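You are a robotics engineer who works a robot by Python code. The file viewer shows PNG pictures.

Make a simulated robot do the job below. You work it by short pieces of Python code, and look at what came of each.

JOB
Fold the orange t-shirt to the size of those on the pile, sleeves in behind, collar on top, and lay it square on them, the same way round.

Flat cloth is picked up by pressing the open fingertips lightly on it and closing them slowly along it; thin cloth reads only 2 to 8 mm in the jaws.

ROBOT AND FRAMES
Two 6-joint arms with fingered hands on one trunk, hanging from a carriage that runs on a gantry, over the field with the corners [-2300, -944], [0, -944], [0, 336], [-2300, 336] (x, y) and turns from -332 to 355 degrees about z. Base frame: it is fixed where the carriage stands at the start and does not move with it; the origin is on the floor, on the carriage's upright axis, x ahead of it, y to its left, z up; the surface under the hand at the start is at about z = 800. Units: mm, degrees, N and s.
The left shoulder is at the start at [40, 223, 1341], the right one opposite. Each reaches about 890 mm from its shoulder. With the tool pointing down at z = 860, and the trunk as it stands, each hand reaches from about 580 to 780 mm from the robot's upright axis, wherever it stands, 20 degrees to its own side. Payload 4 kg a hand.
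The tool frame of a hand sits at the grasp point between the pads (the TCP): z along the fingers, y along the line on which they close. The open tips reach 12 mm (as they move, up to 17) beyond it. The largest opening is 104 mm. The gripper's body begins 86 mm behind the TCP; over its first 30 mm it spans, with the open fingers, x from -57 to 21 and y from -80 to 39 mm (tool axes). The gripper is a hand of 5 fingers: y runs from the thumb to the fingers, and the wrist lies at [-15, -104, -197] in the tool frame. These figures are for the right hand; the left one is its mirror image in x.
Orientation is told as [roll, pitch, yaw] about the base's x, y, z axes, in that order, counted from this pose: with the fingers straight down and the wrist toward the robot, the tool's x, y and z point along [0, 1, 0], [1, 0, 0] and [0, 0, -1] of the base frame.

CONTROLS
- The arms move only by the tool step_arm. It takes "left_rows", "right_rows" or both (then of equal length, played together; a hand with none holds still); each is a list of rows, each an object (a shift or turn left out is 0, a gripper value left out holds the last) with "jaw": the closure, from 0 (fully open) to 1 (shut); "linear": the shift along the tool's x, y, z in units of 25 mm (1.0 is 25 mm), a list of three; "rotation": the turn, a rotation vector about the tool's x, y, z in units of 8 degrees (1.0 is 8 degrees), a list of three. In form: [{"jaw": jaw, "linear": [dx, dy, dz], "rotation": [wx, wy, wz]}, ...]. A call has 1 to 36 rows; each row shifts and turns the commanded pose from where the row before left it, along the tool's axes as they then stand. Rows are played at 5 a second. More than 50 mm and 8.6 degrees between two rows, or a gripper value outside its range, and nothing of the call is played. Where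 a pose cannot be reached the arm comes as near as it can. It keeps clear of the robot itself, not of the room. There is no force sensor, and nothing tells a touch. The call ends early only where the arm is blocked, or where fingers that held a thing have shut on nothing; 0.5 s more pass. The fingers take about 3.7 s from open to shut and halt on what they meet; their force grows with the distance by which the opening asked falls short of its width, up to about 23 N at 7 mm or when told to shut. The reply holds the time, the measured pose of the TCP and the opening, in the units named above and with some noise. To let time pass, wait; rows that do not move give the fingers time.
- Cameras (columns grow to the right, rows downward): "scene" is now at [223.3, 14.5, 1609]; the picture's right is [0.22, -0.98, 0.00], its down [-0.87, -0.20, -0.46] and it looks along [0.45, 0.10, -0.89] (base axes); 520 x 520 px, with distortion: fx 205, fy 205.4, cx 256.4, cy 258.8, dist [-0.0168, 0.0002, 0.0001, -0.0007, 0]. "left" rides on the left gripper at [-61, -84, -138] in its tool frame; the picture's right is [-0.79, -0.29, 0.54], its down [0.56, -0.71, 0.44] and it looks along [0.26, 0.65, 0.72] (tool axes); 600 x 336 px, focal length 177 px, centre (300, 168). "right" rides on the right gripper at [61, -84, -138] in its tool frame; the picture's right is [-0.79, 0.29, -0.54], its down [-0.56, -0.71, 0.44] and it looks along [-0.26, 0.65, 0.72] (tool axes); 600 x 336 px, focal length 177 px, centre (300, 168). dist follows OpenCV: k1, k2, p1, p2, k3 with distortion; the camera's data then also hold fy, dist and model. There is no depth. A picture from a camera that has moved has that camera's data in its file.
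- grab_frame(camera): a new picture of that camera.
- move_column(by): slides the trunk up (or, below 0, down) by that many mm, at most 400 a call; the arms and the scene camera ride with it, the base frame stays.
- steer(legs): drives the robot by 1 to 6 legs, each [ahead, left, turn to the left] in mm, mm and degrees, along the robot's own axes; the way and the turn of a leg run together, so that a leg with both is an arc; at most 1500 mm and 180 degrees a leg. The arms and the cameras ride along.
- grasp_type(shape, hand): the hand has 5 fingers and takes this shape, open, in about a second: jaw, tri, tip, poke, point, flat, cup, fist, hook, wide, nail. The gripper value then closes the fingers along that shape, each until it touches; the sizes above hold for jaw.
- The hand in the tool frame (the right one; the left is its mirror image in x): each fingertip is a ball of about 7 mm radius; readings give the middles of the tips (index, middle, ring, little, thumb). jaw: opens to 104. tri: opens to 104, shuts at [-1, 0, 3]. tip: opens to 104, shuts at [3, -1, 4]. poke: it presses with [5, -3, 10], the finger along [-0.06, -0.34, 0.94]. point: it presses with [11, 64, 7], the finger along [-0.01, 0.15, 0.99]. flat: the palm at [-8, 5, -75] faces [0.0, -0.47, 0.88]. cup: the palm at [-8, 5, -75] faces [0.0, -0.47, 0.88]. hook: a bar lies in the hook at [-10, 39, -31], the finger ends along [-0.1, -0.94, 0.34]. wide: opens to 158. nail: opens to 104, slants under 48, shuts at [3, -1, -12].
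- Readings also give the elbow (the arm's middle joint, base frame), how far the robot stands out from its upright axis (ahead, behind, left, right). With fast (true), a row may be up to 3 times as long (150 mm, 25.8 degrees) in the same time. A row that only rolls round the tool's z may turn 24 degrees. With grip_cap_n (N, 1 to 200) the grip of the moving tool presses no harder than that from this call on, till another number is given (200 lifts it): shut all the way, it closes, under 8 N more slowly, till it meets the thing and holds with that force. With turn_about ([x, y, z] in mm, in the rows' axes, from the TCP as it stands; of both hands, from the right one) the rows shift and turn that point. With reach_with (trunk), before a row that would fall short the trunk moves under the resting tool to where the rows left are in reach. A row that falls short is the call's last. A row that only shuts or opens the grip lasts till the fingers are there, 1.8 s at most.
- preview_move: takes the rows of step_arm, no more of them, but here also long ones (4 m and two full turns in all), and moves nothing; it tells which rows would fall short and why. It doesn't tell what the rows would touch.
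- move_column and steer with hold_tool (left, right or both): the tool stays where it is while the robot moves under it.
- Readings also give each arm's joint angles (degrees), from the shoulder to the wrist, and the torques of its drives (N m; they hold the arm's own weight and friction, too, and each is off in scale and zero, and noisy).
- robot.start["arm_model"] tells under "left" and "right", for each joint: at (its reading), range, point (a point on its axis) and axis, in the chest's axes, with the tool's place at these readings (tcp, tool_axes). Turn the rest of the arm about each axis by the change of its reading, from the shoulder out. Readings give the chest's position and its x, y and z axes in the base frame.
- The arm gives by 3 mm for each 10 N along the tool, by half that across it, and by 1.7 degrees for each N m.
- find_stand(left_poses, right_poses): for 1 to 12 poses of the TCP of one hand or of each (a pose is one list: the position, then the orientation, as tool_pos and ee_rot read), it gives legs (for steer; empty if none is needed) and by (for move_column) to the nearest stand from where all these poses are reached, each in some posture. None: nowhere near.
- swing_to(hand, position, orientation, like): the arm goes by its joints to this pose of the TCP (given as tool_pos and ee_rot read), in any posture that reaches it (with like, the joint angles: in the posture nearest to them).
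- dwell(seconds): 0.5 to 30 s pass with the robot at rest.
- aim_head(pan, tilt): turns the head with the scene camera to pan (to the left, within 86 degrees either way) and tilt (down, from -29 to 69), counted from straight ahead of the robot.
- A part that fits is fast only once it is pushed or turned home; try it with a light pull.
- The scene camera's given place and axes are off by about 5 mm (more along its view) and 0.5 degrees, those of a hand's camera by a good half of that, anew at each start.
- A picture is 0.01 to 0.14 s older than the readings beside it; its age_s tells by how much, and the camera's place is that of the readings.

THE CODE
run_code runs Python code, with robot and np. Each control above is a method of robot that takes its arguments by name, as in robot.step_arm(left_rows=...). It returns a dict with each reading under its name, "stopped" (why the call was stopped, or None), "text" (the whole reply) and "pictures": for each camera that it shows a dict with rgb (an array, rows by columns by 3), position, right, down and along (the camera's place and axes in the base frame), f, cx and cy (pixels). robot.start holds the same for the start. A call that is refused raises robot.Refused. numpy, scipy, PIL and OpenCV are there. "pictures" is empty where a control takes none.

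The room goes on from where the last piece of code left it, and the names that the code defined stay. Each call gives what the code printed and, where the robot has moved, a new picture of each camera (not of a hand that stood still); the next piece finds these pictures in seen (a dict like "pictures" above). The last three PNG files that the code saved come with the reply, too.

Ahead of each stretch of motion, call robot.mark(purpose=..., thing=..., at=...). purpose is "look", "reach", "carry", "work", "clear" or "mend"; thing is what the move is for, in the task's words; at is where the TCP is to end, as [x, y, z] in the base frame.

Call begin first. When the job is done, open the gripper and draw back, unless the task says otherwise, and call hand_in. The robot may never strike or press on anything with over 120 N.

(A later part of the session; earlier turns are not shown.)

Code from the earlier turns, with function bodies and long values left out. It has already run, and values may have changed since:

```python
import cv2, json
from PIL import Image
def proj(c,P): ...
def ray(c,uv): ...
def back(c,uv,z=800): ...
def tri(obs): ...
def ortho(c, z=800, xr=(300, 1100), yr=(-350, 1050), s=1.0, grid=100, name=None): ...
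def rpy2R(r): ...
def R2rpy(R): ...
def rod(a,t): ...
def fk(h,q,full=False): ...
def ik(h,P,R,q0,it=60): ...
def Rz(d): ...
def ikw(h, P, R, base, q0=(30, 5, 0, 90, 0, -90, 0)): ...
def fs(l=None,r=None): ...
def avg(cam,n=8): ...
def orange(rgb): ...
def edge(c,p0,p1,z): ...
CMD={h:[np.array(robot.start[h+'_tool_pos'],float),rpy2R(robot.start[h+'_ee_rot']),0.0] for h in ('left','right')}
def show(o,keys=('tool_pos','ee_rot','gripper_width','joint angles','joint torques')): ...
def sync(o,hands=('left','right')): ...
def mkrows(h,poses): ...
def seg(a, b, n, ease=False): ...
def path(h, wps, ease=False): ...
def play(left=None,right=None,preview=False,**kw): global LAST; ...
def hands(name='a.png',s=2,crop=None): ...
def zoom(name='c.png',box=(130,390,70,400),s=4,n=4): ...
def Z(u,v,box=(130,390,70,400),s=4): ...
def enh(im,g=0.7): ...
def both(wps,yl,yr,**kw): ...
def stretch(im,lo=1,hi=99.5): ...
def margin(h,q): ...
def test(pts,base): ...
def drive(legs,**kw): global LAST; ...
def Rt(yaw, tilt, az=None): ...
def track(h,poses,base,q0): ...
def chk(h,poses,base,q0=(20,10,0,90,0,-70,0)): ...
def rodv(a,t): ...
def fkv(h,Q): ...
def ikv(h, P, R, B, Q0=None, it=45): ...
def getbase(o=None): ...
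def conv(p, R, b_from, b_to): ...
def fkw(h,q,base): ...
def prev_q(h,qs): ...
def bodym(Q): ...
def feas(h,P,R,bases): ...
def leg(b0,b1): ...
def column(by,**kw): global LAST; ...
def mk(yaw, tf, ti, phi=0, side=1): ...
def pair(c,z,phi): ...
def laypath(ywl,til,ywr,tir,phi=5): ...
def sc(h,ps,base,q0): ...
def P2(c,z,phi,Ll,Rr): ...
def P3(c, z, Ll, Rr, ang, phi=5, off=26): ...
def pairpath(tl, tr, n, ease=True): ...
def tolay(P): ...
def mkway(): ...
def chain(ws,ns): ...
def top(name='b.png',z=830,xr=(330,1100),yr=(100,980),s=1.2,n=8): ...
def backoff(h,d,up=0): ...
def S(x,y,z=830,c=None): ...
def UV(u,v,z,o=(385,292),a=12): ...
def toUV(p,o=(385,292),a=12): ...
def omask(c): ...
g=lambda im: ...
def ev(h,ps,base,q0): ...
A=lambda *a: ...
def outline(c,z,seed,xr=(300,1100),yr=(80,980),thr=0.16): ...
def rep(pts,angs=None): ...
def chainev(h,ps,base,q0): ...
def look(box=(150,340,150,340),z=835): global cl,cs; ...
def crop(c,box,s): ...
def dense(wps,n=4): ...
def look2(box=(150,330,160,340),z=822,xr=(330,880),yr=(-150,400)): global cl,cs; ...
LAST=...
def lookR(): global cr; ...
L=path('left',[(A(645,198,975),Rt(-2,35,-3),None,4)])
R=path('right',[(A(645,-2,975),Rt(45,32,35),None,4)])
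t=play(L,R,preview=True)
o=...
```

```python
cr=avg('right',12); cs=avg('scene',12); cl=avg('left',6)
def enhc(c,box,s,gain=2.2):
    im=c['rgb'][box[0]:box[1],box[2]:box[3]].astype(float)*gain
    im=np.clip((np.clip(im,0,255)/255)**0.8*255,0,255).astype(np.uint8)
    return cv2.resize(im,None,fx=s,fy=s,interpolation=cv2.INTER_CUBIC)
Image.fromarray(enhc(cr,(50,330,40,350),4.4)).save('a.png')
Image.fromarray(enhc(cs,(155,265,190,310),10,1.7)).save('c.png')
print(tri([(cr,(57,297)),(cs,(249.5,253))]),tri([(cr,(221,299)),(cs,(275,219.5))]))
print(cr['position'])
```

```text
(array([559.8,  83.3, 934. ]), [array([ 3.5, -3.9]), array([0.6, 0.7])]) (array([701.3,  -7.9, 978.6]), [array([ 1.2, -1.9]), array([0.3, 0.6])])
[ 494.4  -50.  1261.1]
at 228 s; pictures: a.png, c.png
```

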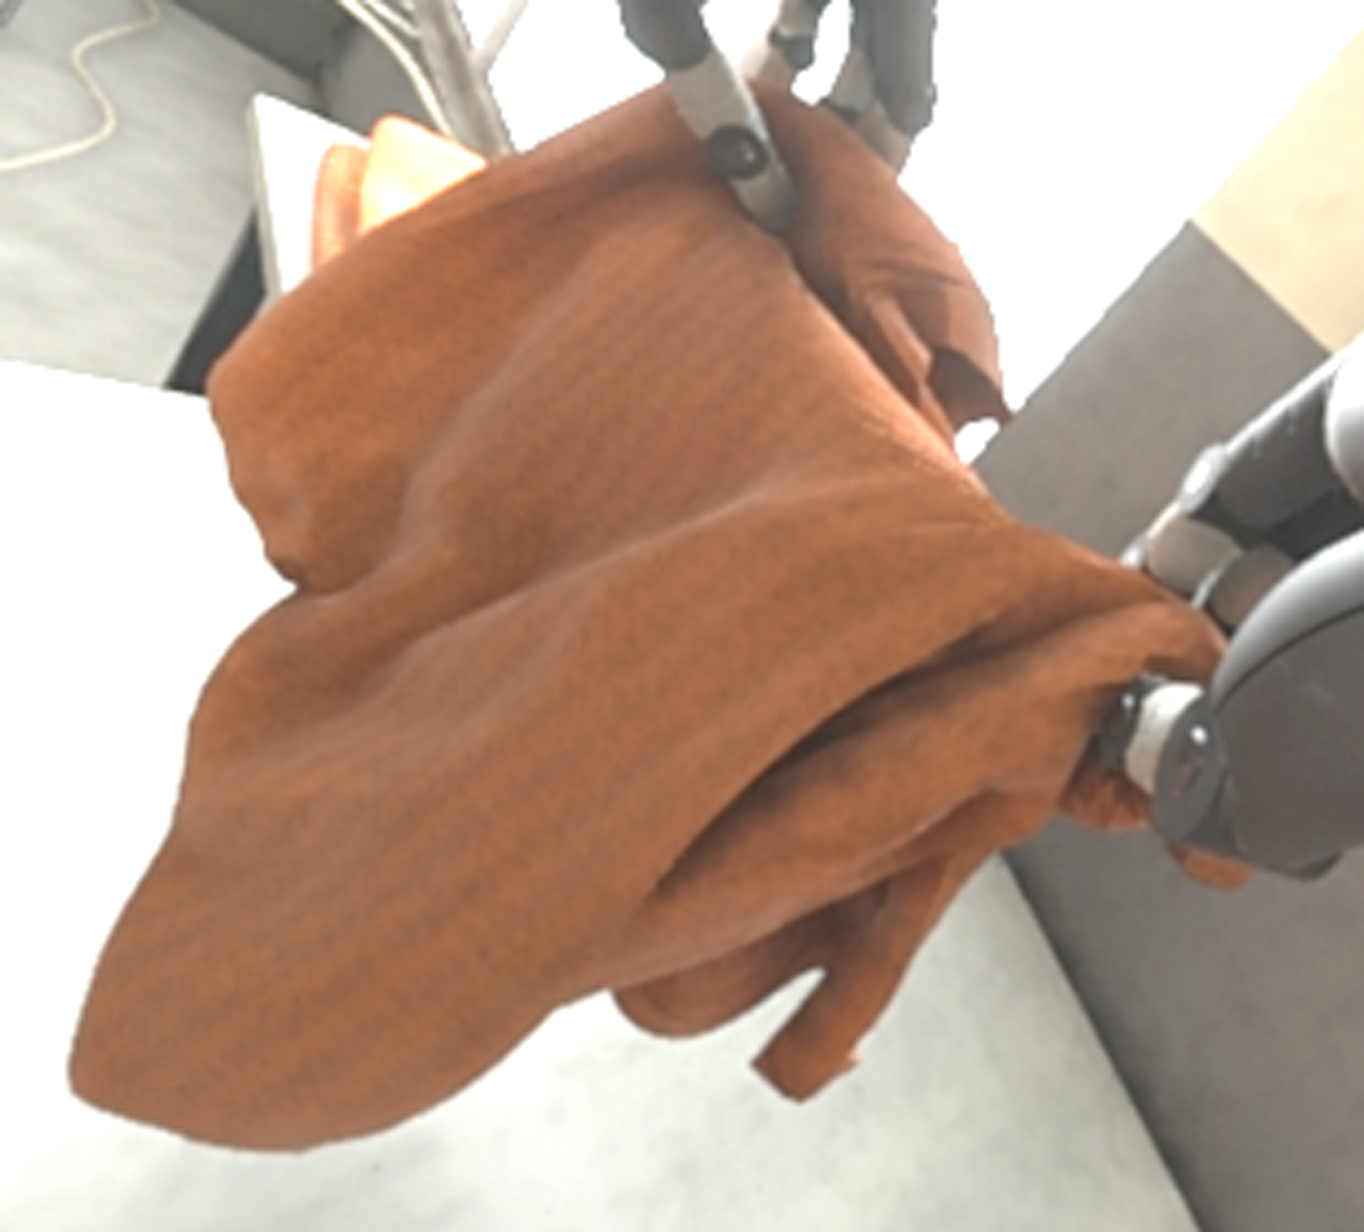

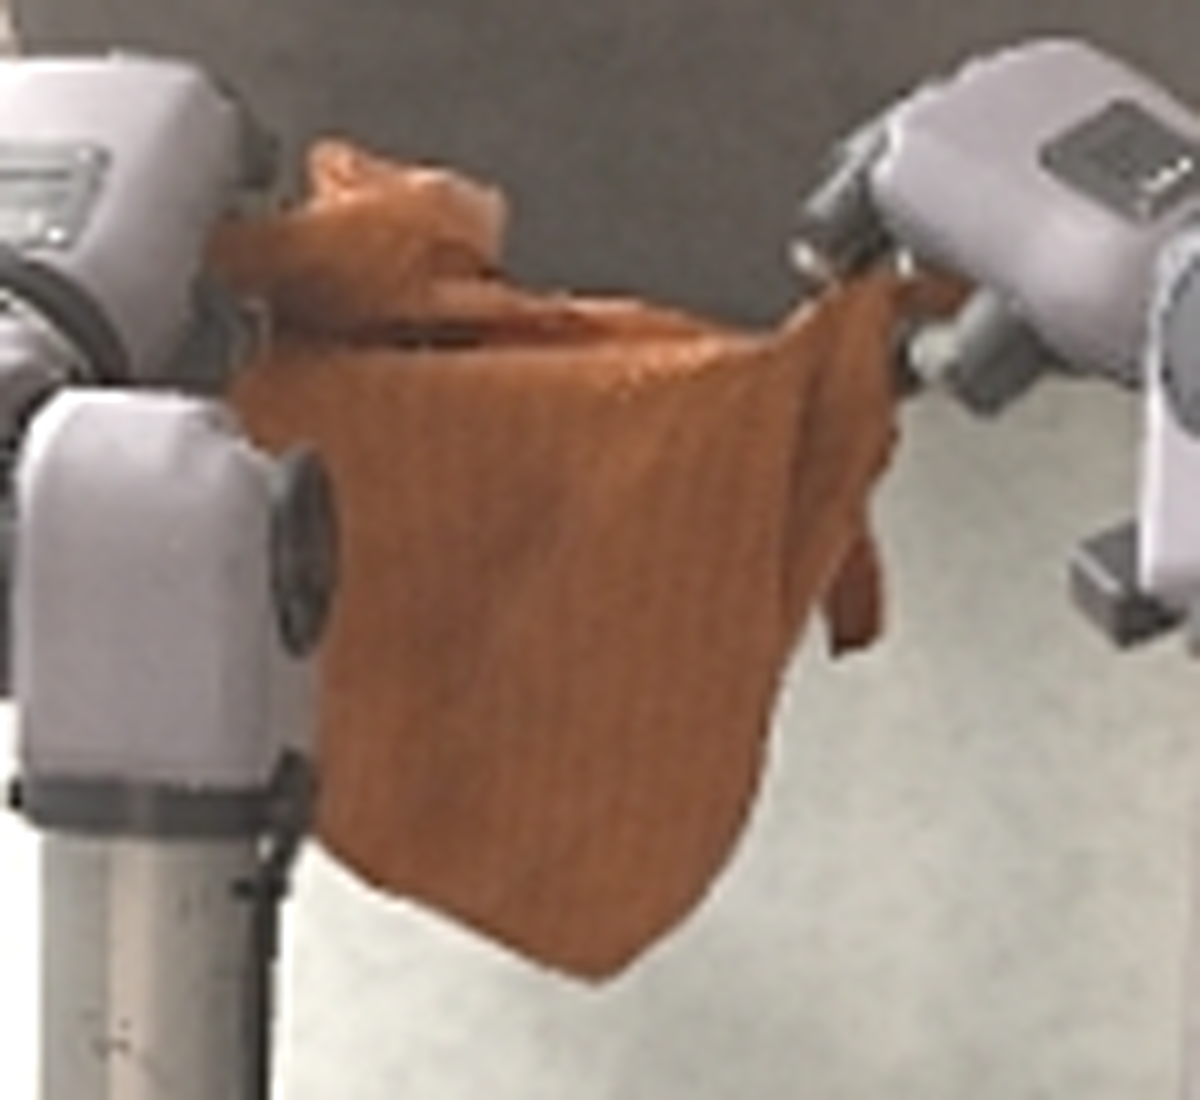

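```python
def Ry(a): return rod(np.array([0,-1.,0]),np.radians(a))   # tips the fingers toward +x
RL0,RR0=CMD['left'][1].copy(),CMD['right'][1].copy()
b0=getbase(); ql=LAST['left_joint angles']; qr=LAST['right_joint angles']
print((Ry(30)@RL0)[:,2].round(2),(Ry(30)@RR0)[:,2].round(2))
arc=[(720,1130,35),(700,1075,35),(620,1030,35),(530,970,35),(450,910,30),(385,870,25)]
for bx in (-90,-130,-170):
  for cz in (1300,1220,1150):
    for yl,yr in ((-12,0),(-20,10)):
        bb=(bx,100,0,cz)
        ml,Ql,El=chainev('left',[(A(x,200,z),Rz(yl)@Ry(t)@RL0) for x,z,t in arc],bb,ql)
        mr,Qr,Er=chainev('right',[(A(x,0,z),Rz(yr)@Ry(t)@RR0) for x,z,t in arc],bb,qr)
        print(bx,cz,yl,yr,ml.round(0),mr.round(0),'elbow',El[-1].round(0),Er[-1].round(0))
```

```text
[ 0.9 -0.  -0.4] [ 0.8  0.3 -0.5]
-90 1300 -12 0 [8. 9. 2. 5. 5. 5.] [19. 18. 12. 10. 10. 10.] elbow [-137.  288.  967.] [-106. -118.  959.]
-90 1300 -20 10 [14. 15.  8.  9.  9.  9.] [26. 25. 19. 16. 17. 17.] elbow [-127.  312.  963.] [ -81. -158.  958.]
-90 1220 -12 0 [ 7.  5. -3. -6. -7. -8.] [20. 18. 11.  7.  6.  6.] elbow [-143.  208.  908.] [-104.  -92.  880.]
-90 1220 -20 10 [12. 11.  3.  1.  1. -0.] [25. 24. 19. 15. 15. 16.] elbow [-135.  255.  892.] [ -80. -150.  877.]
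-90 1150 -12 0 [  7.   5.  -5. -12. -20. -33.] [20. 18. 12.  5.  3.  1.] elbow [-131.  189.  842.] [-82. -66. 811.]
-90 1150 -20 10 [13. 10.  2. -4. -6. -9.] [25. 25. 20. 15. 14. 11.] elbow [-120.  205.  833.] [ -62. -141.  805.]
-130 1300 -12 0 [15. 17.  7.  7.  6.  5.] [23. 23. 15. 11. 10. 10.] elbow [-139.  285.  960.] [-107. -117.  955.]
-130 1300 -20 10 [20. 21. 12. 10. 10.  9.] [-11.  -5.  22.  17.  16.  16.] elbow [-129.  309.  957.] [ -81. -154.  956.]
-130 1220 -12 0 [11. 10.  1. -3. -5. -7.] [22. 21. 15.  8.  7.  6.] elbow [-144.  214.  897.] [-103.  -95.  876.]
-130 1220 -20 10 [17. 16.  8.  3.  2.  0.] [26. 26. 21. 16. 15. 15.] elbow [-136.  258.  884.] [ -80. -146.  875.]
-130 1150 -12 0 [ 11.   9.  -0.  -9.  -4. -23.] [21. 21. 15.  7.  4.  3.] elbow [-131.  189.  834.] [-83. -74. 808.]
-130 1150 -20 10 [16. 14.  6. -1. -4. -7.] [25. 25. 22. 16. 14. 14.] elbow [-122.  216.  823.] [ -62. -139.  806.]
-170 1300 -12 0 [-16. -15.  15.   9.   7.   5.] [-26. -22.  19.  13.  11.  10.] elbow [-140.  287.  957.] [-107. -118.  955.]
-170 1300 -20 10 [-28. -24.  18.  12.  10.   9.] [-45. -41.  26.  19.  16.  16.] elbow [-129.  310.  955.] [ -80. -151.  959.]
-170 1220 -12 0 [17. 18.  7. -0. -4. -6.] [  -10.     9. -1126. -1133. -1162. -1184.] elbow [-146.  222.  890.] [-102. -210. 1553.]
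-170 1220 -20 10 [22. 22. 13.  6.  3.  1.] [-33. -21.  24.  18.  15.  14.] elbow [-136.  263.  880.] [ -80. -144.  879.]
-170 1150 -12 0 [ 13.  13.   5.  -5. -10.  -9.] [-5. 22. 18. 10.  6.  4.] elbow [-133.  189.  832.] [-85. -81. 810.]
-170 1150 -20 10 [19. 19. 11.  2. -2. -5.] [-29. -15.  24.  18.  14.  13.] elbow [-123.  228.  818.] [ -64. -137.  811.]
at 228 s; pictures: none, as the robot has not moved
```

```python
yl,yr=-20,10
PLf=lambda x,z,t:(A(x,118,z),Rz(yl)@Ry(t)@RL0)
PRf=lambda x,z,t:(A(x,-82,z),Rz(yr)@Ry(t)@RR0)
ml,Ql,El=chainev('left',[PLf(*a) for a in arc],b0,ql); mr,Qr,Er=chainev('right',[PRf(*a) for a in arc],b0,qr); print(ml.round(0),mr.round(0))
robot.mark(purpose='mend',thing='orange t-shirt, lay it face down',at=[385,18,870])
L,R=chain([(PLf(705,1140,38),PRf(705,1140,38))],[8])
t=play(L,R,preview=True); print(t[:150])
def look3(box=(130,330,150,350),s=5,gain=1.3):
    global cr,cl,cs
    cr=avg('right',4); cl=avg('left',4); cs=avg('scene',8)
    Image.fromarray(np.vstack([enhc(c,(0,336,0,600),2,gain) for c in (cl,cr)])).save('a.png')
    Image.fromarray(enhc(cs,box,s,gain)).save('c.png')
if 'fall short' not in t:
    o=play(L,R); show(o); look3()
```

```text
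[17. 18. 12. 13. 13. 13.] [27. 26. 19. 17. 17. 17.]
every row is in reach
left fingertips at the last pose, as now bent (base frame): [[711.0, 108.0, 1153.0], [716.0, 124.0, 1152.0], [718.0, 142.0, 1152
t 230.3 stopped None base [-90.4, 18.9, -0.4] chest [-88.5, 20.1, 1354.7]
  left [705.4, 118.2, 1140.9] [2.9, -72.9, -24.7] 7.3 [37.4, -1.2, 0.0, 68.9, 102.3, -20.6, -97.5] [20.78, -1.26, 0.87, 9.4, 0.59, 0.09, -0.1] | cmd [ 705.  118. 1140.]
  right [705.6, -82.4, 1140.5] [-50.7, -50.3, 87.0] 7.6 [49.8, 3.8, 0.0, 55.3, 90.6, -50.3, -107.0] [20.64, 0.69, 0.34, 7.56, 0.78, 0.3, 0.1] | cmd [ 705.  -82. 1140.]
at 231 s; pictures: scene, right, left, a.png, c.png
```

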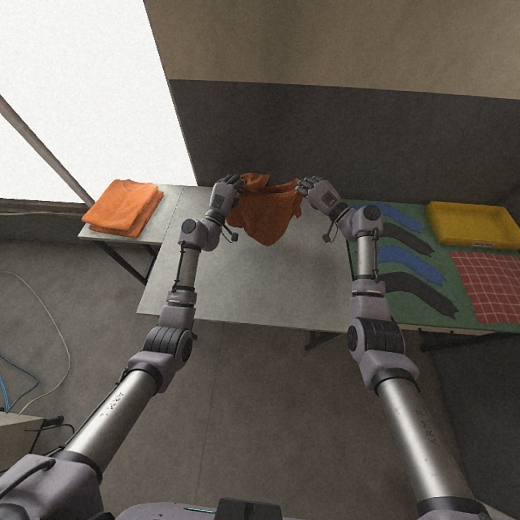

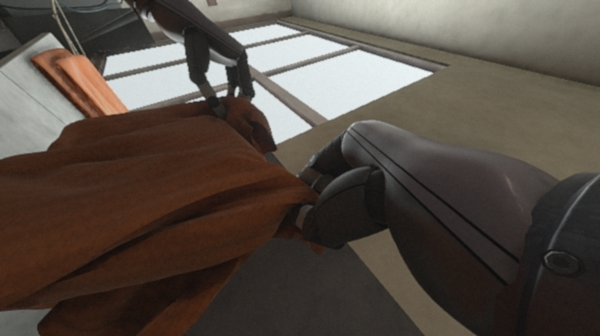

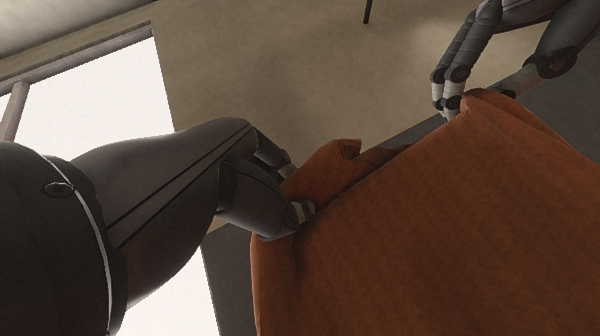

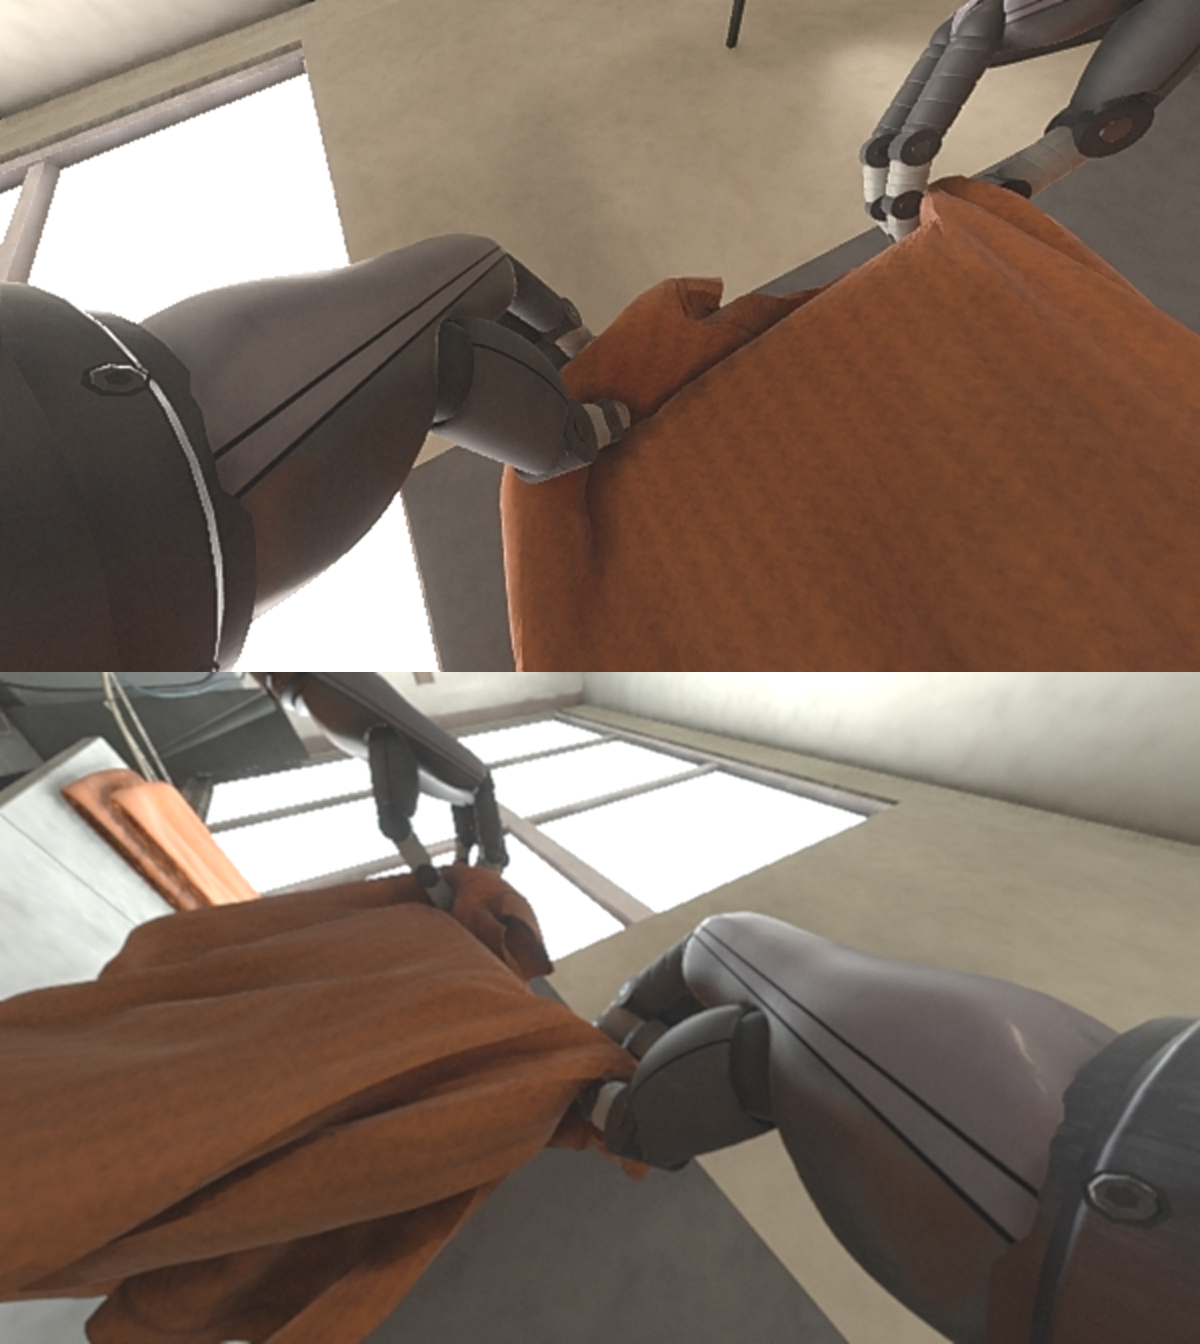

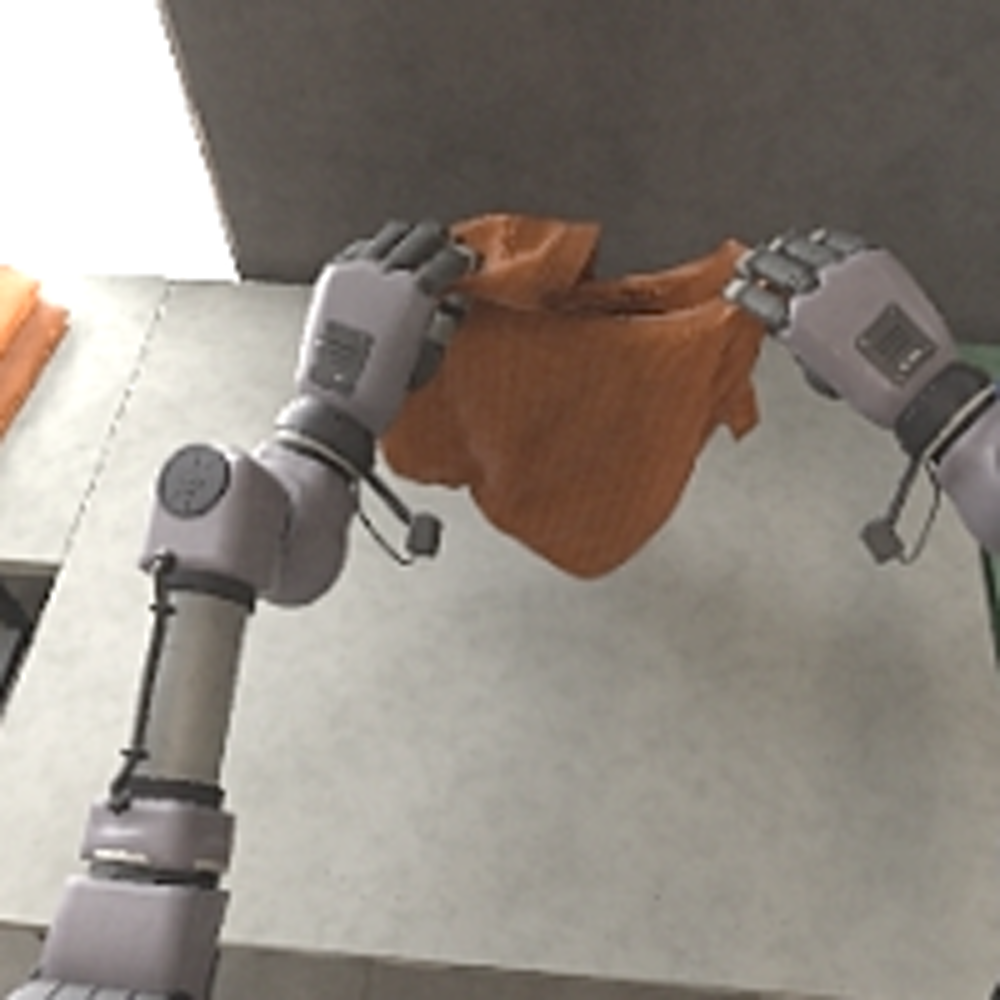

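```python
pts_=[(715,1095,40),(712,1068,40),(664,1056,40),(616,1038,40),(570,1012,38),(528,982,36)]
L,R=chain([(PLf(*a),PRf(*a)) for a in pts_],[1,1,1,1,1,1])
t=play(L,R,preview=True); print(t[:150])
if 'fall short' not in t:
    o=play(L,R); show(o); look3(box=(150,350,160,360))
```

```text
right hand would fall short: row 2 (row 2: the arm is stretched; short by 22.0 mm and 0.0 degrees; another posture of the arm reaches the last pose; w
at 232 s; pictures: scene
```

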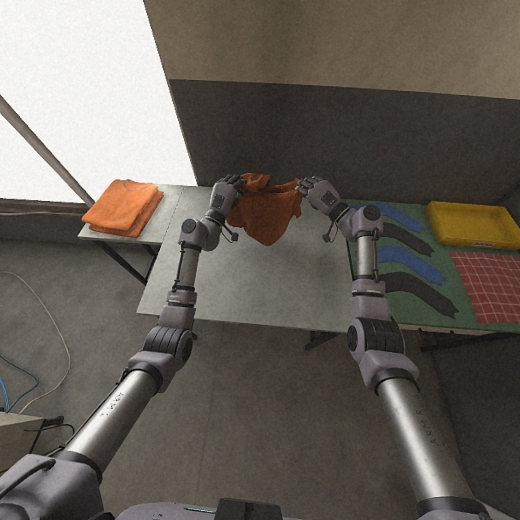

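```python
o=column(-68); show(o)
pts_=[(660,1060,40),(613,1042,40),(568,1015,38),(527,985,36)]
L,R=chain([(PLf(*a),PRf(*a)) for a in pts_],[1,1,1,1])
print([np.linalg.norm(r['linear'])*25 for r in mkrows('left',L)])
L,R=chain([(PLf(*a),PRf(*a)) for a in [(662,1061,40),(617,1044,40),(575,1020,38),(536,992,36)]],[1,1,1,1])
t=play(L,R,preview=True); print(t[:150])
if 'fall short' not in t:
    o=play(L,R); show(o); look3(box=(150,350,160,360))
```

```text
t 233.7 stopped None base [-90.4, 18.9, -0.4] chest [-88.3, 20.2, 1287.4]
  left [705.6, 117.7, 1074.6] [3.0, -73.0, -24.8] 7.3 [37.4, -1.3, 0.0, 69.0, 102.2, -20.6, -97.4] [19.7, -1.56, 1.01, 9.14, 0.67, 0.13, -0.17] | cmd [ 705.6  117.7 1074.6]
  right [705.5, -83.0, 1073.5] [-50.8, -50.3, 87.0] 7.6 [49.7, 3.9, 0.0, 55.5, 90.5, -50.3, -106.8] [20.22, 0.13, 0.2, 7.23, 0.94, 0.34, 0.04] | cmd [ 705.5  -83.  1073.5]
[np.float64(47.8812071694104), np.float64(50.328918128646464), np.float64(52.47856705360772), np.float64(50.80354318352216)]
every row is in reach
left fingertips at the last pose, as now bent (base frame): [[542.0, 108.0, 1003.0], [547.0, 124.0, 1001.0], [549.0, 142.0, 1002
t 235.8 stopped None base [-90.4, 18.9, -0.4] chest [-88.5, 20.2, 1287.4]
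  left [536.3, 118.3, 991.3] [2.0, -71.0, -23.9] 7.3 [5.4, -4.2, 0.0, 102.8, 88.7, -21.6, -86.6] [12.67, -2.18, 0.81, 9.25, 0.48, 0.42, -0.09] | cmd [536. 118. 992.]
  right [535.6, -81.6, 991.1] [-47.8, -49.7, 84.8] 7.6 [14.4, 4.7, 0.0, 99.5, 82.1, -49.0, -92.7] [12.82, 0.73, 0.27, 7.33, 0.62, 0.54, 0.06] | cmd [536. -82. 992.]
at 236 s; pictures: scene, right, left, a.png, c.png
```

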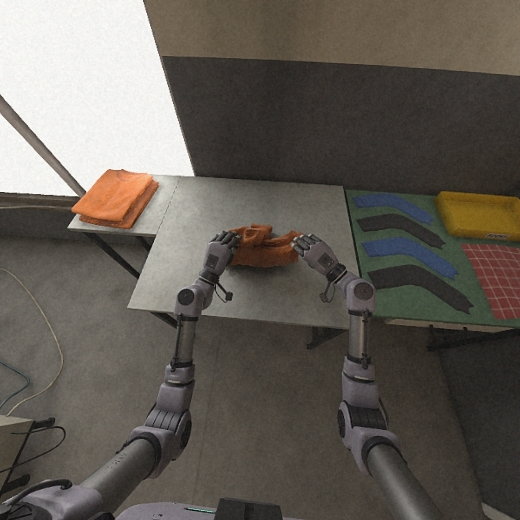

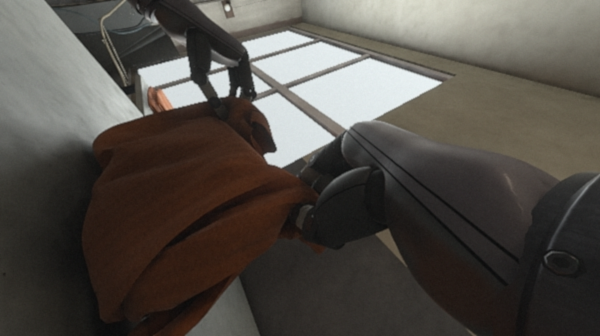

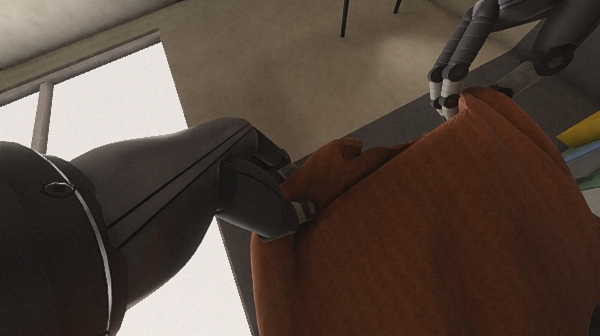

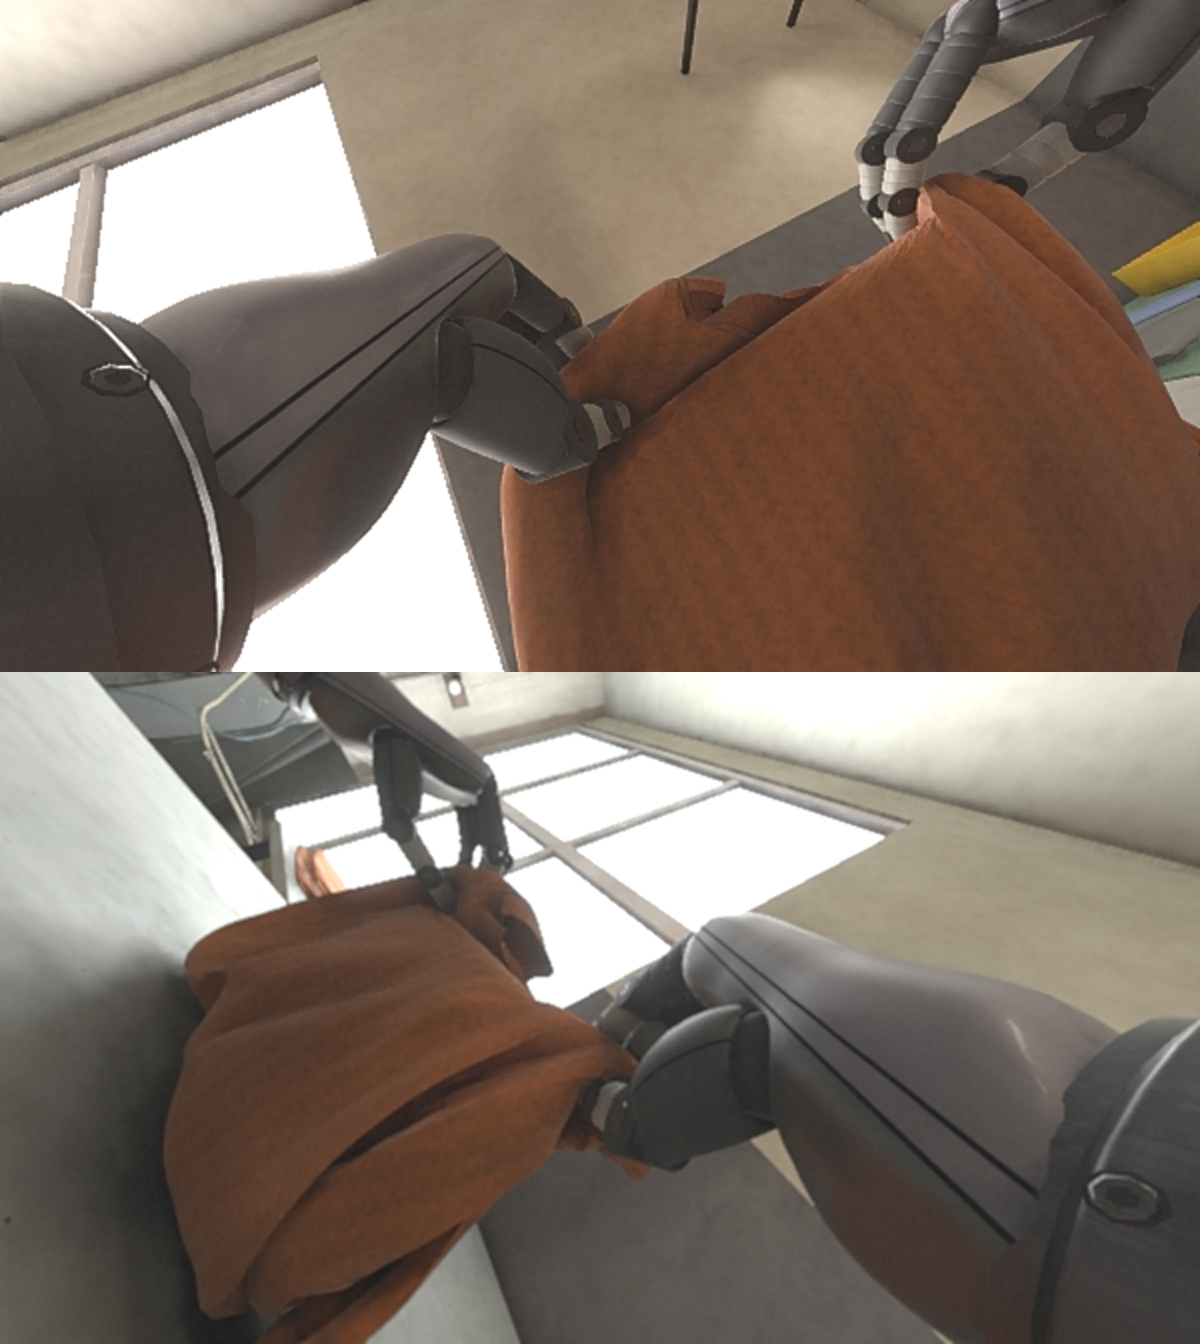

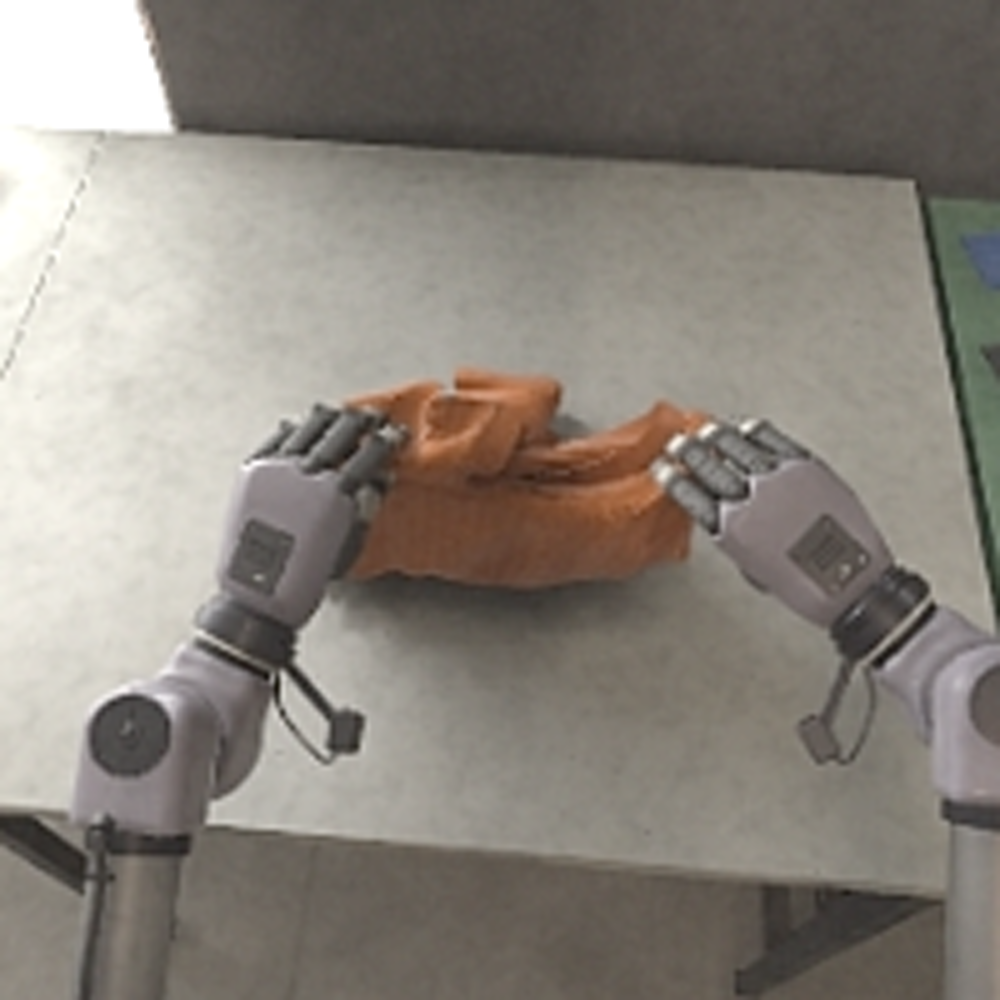

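```python
L,R=chain([(PLf(*a),PRf(*a)) for a in [(490,950,34),(445,912,30),(408,885,27),(385,872,25)]],[2,2,2,1])
t=play(L,R,preview=True); print(t[:150])
for h,P_ in (('left',L),('right',R)):
    p,Rm,_=P_[-1]; sx=-1 if h=='left' else 1
    print(h,'camera',(p+Rm@A(61*sx,-84,-138)).round(0),'body',[(p+Rm@A(x*sx,-80,-86)).round(0) for x in (21,-57)])
if 'fall short' not in t:
    o=play(L,R); show(o); look3(box=(170,370,160,360))
```

```text
every row is in reach
left fingertips at the last pose, as now bent (base frame): [[393.0, 107.0, 882.0], [398.0, 124.0, 879.0], [400.0, 141.0, 881.0]
left camera [212. 122. 868.] body [array([271., 142., 846.]), array([300., 214., 846.])]
right camera [ 231. -160.  870.] body [array([ 295., -159.,  858.]), array([ 350., -207.,  887.])]
t 238.2 stopped None base [-90.4, 18.9, -0.4] chest [-88.4, 20.4, 1287.5]
  left [384.9, 118.9, 871.8] [1.0, -60.1, -23.0] 7.3 [-18.9, -3.1, 0.0, 112.4, 97.2, -23.3, -98.4] [5.57, -2.04, 0.57, 8.39, 0.66, 0.19, -0.08] | cmd [385. 118. 872.]
  right [385.3, -81.0, 870.9] [-32.8, -46.1, 73.3] 7.6 [-10.5, 5.6, 0.0, 111.9, 82.5, -47.5, -94.9] [6.25, 1.39, 0.08, 7.46, 0.48, 0.25, 0.08] | cmd [385. -82. 872.]
at 238 s; pictures: scene, right, left, a.png, c.png
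```

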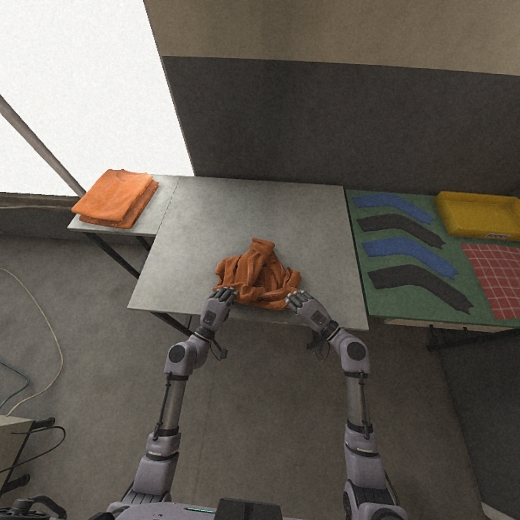

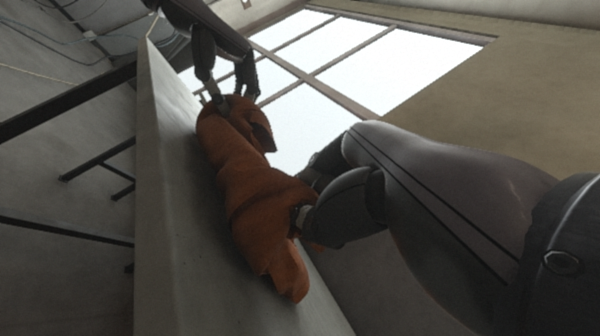

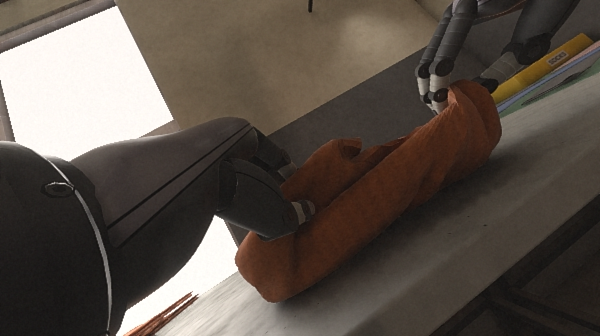

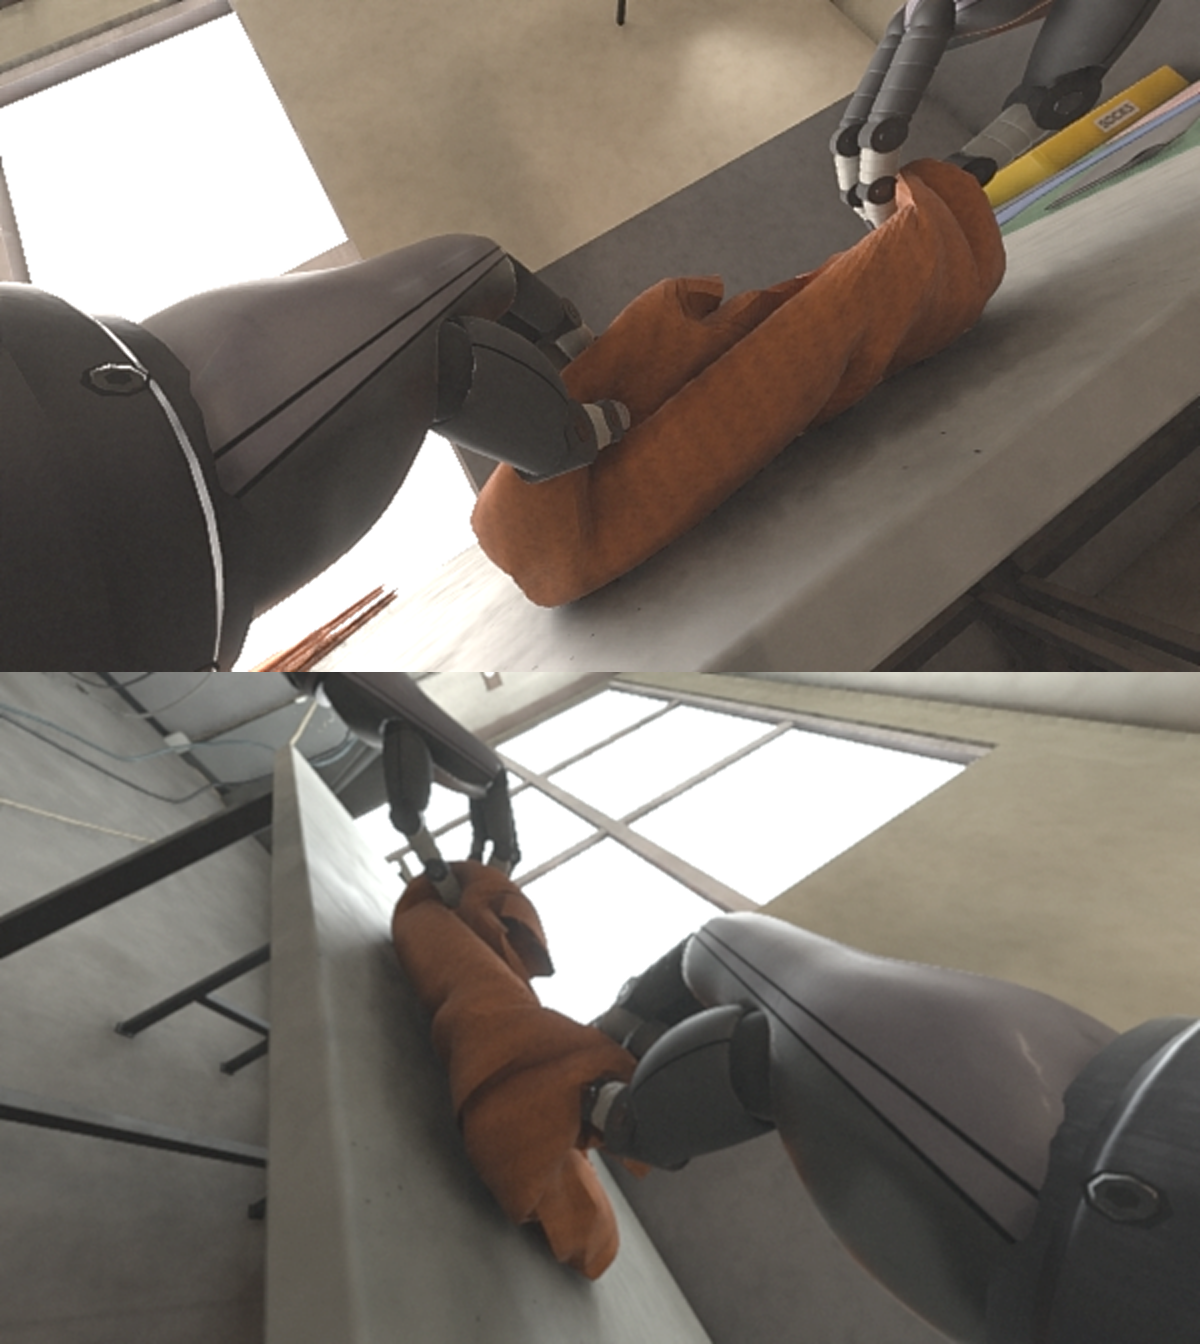

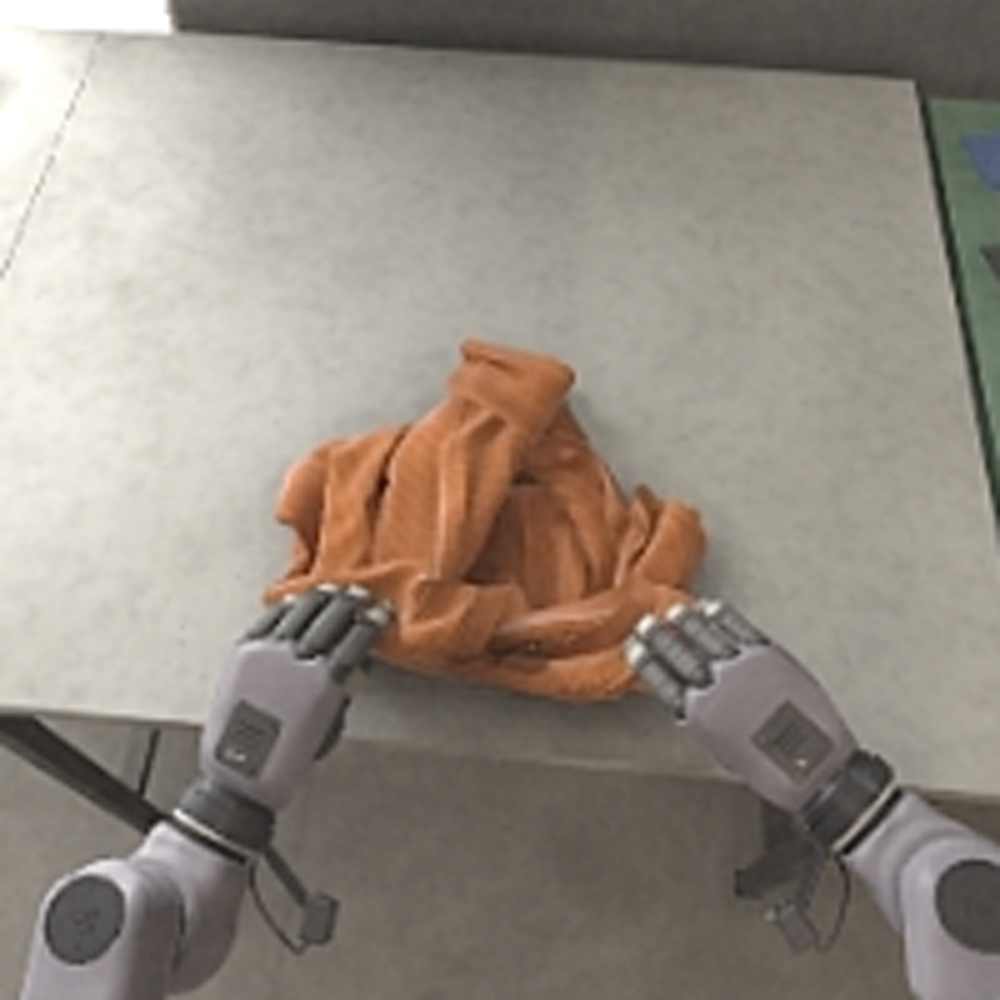

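```python
cs=avg('scene',24)
im=ortho(cs,z=830,xr=(300,720),yr=(-220,260),s=2.8,grid=50,name='b.png')
c2=dict(cs); x=cs['rgb'].astype(np.float32)
big=cv2.resize(x[228:318,205:310],None,fx=12,fy=12,interpolation=cv2.INTER_LANCZOS4)
big=big+1.0*(big-cv2.GaussianBlur(big,(0,0),14))
Image.fromarray(np.clip(big*1.45,0,255).astype(np.uint8)).save('c.png')
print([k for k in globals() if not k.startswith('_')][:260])
```

```text
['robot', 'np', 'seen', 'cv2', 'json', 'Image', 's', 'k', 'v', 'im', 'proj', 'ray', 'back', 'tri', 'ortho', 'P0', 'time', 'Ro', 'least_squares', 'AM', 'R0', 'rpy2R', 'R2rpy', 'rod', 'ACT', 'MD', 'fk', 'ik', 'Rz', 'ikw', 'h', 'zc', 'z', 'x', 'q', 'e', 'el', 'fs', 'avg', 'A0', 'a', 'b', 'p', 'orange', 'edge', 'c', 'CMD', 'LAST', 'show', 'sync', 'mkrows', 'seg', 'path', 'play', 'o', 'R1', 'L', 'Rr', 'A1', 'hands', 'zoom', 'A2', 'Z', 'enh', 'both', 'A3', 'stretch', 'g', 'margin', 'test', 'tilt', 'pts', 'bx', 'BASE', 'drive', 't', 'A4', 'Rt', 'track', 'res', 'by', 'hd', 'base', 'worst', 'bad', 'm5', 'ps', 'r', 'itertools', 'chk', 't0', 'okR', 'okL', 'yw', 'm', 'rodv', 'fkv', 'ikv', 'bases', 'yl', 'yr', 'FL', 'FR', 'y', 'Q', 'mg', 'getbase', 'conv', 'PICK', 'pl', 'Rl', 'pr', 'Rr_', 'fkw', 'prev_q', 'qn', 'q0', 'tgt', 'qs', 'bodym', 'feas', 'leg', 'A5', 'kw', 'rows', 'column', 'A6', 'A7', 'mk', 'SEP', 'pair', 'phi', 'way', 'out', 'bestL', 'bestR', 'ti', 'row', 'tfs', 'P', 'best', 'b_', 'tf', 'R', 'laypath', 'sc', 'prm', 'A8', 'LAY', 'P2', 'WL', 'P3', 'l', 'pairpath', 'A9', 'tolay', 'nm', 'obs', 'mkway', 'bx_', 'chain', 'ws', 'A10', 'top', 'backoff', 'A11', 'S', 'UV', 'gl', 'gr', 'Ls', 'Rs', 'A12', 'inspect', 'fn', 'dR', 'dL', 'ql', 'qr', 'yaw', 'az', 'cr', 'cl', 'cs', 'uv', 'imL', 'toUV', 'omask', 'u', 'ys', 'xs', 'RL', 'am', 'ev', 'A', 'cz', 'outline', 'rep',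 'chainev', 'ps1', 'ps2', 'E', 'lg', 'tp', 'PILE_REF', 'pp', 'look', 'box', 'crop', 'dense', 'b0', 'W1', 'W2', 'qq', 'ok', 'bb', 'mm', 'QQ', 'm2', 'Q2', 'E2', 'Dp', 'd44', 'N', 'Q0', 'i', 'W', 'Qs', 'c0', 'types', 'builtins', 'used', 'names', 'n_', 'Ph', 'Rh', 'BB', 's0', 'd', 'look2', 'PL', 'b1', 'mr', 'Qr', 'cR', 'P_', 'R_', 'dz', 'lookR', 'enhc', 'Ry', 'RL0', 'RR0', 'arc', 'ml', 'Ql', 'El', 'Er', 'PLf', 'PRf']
at 238 s; pictures: b.png, c.png
```

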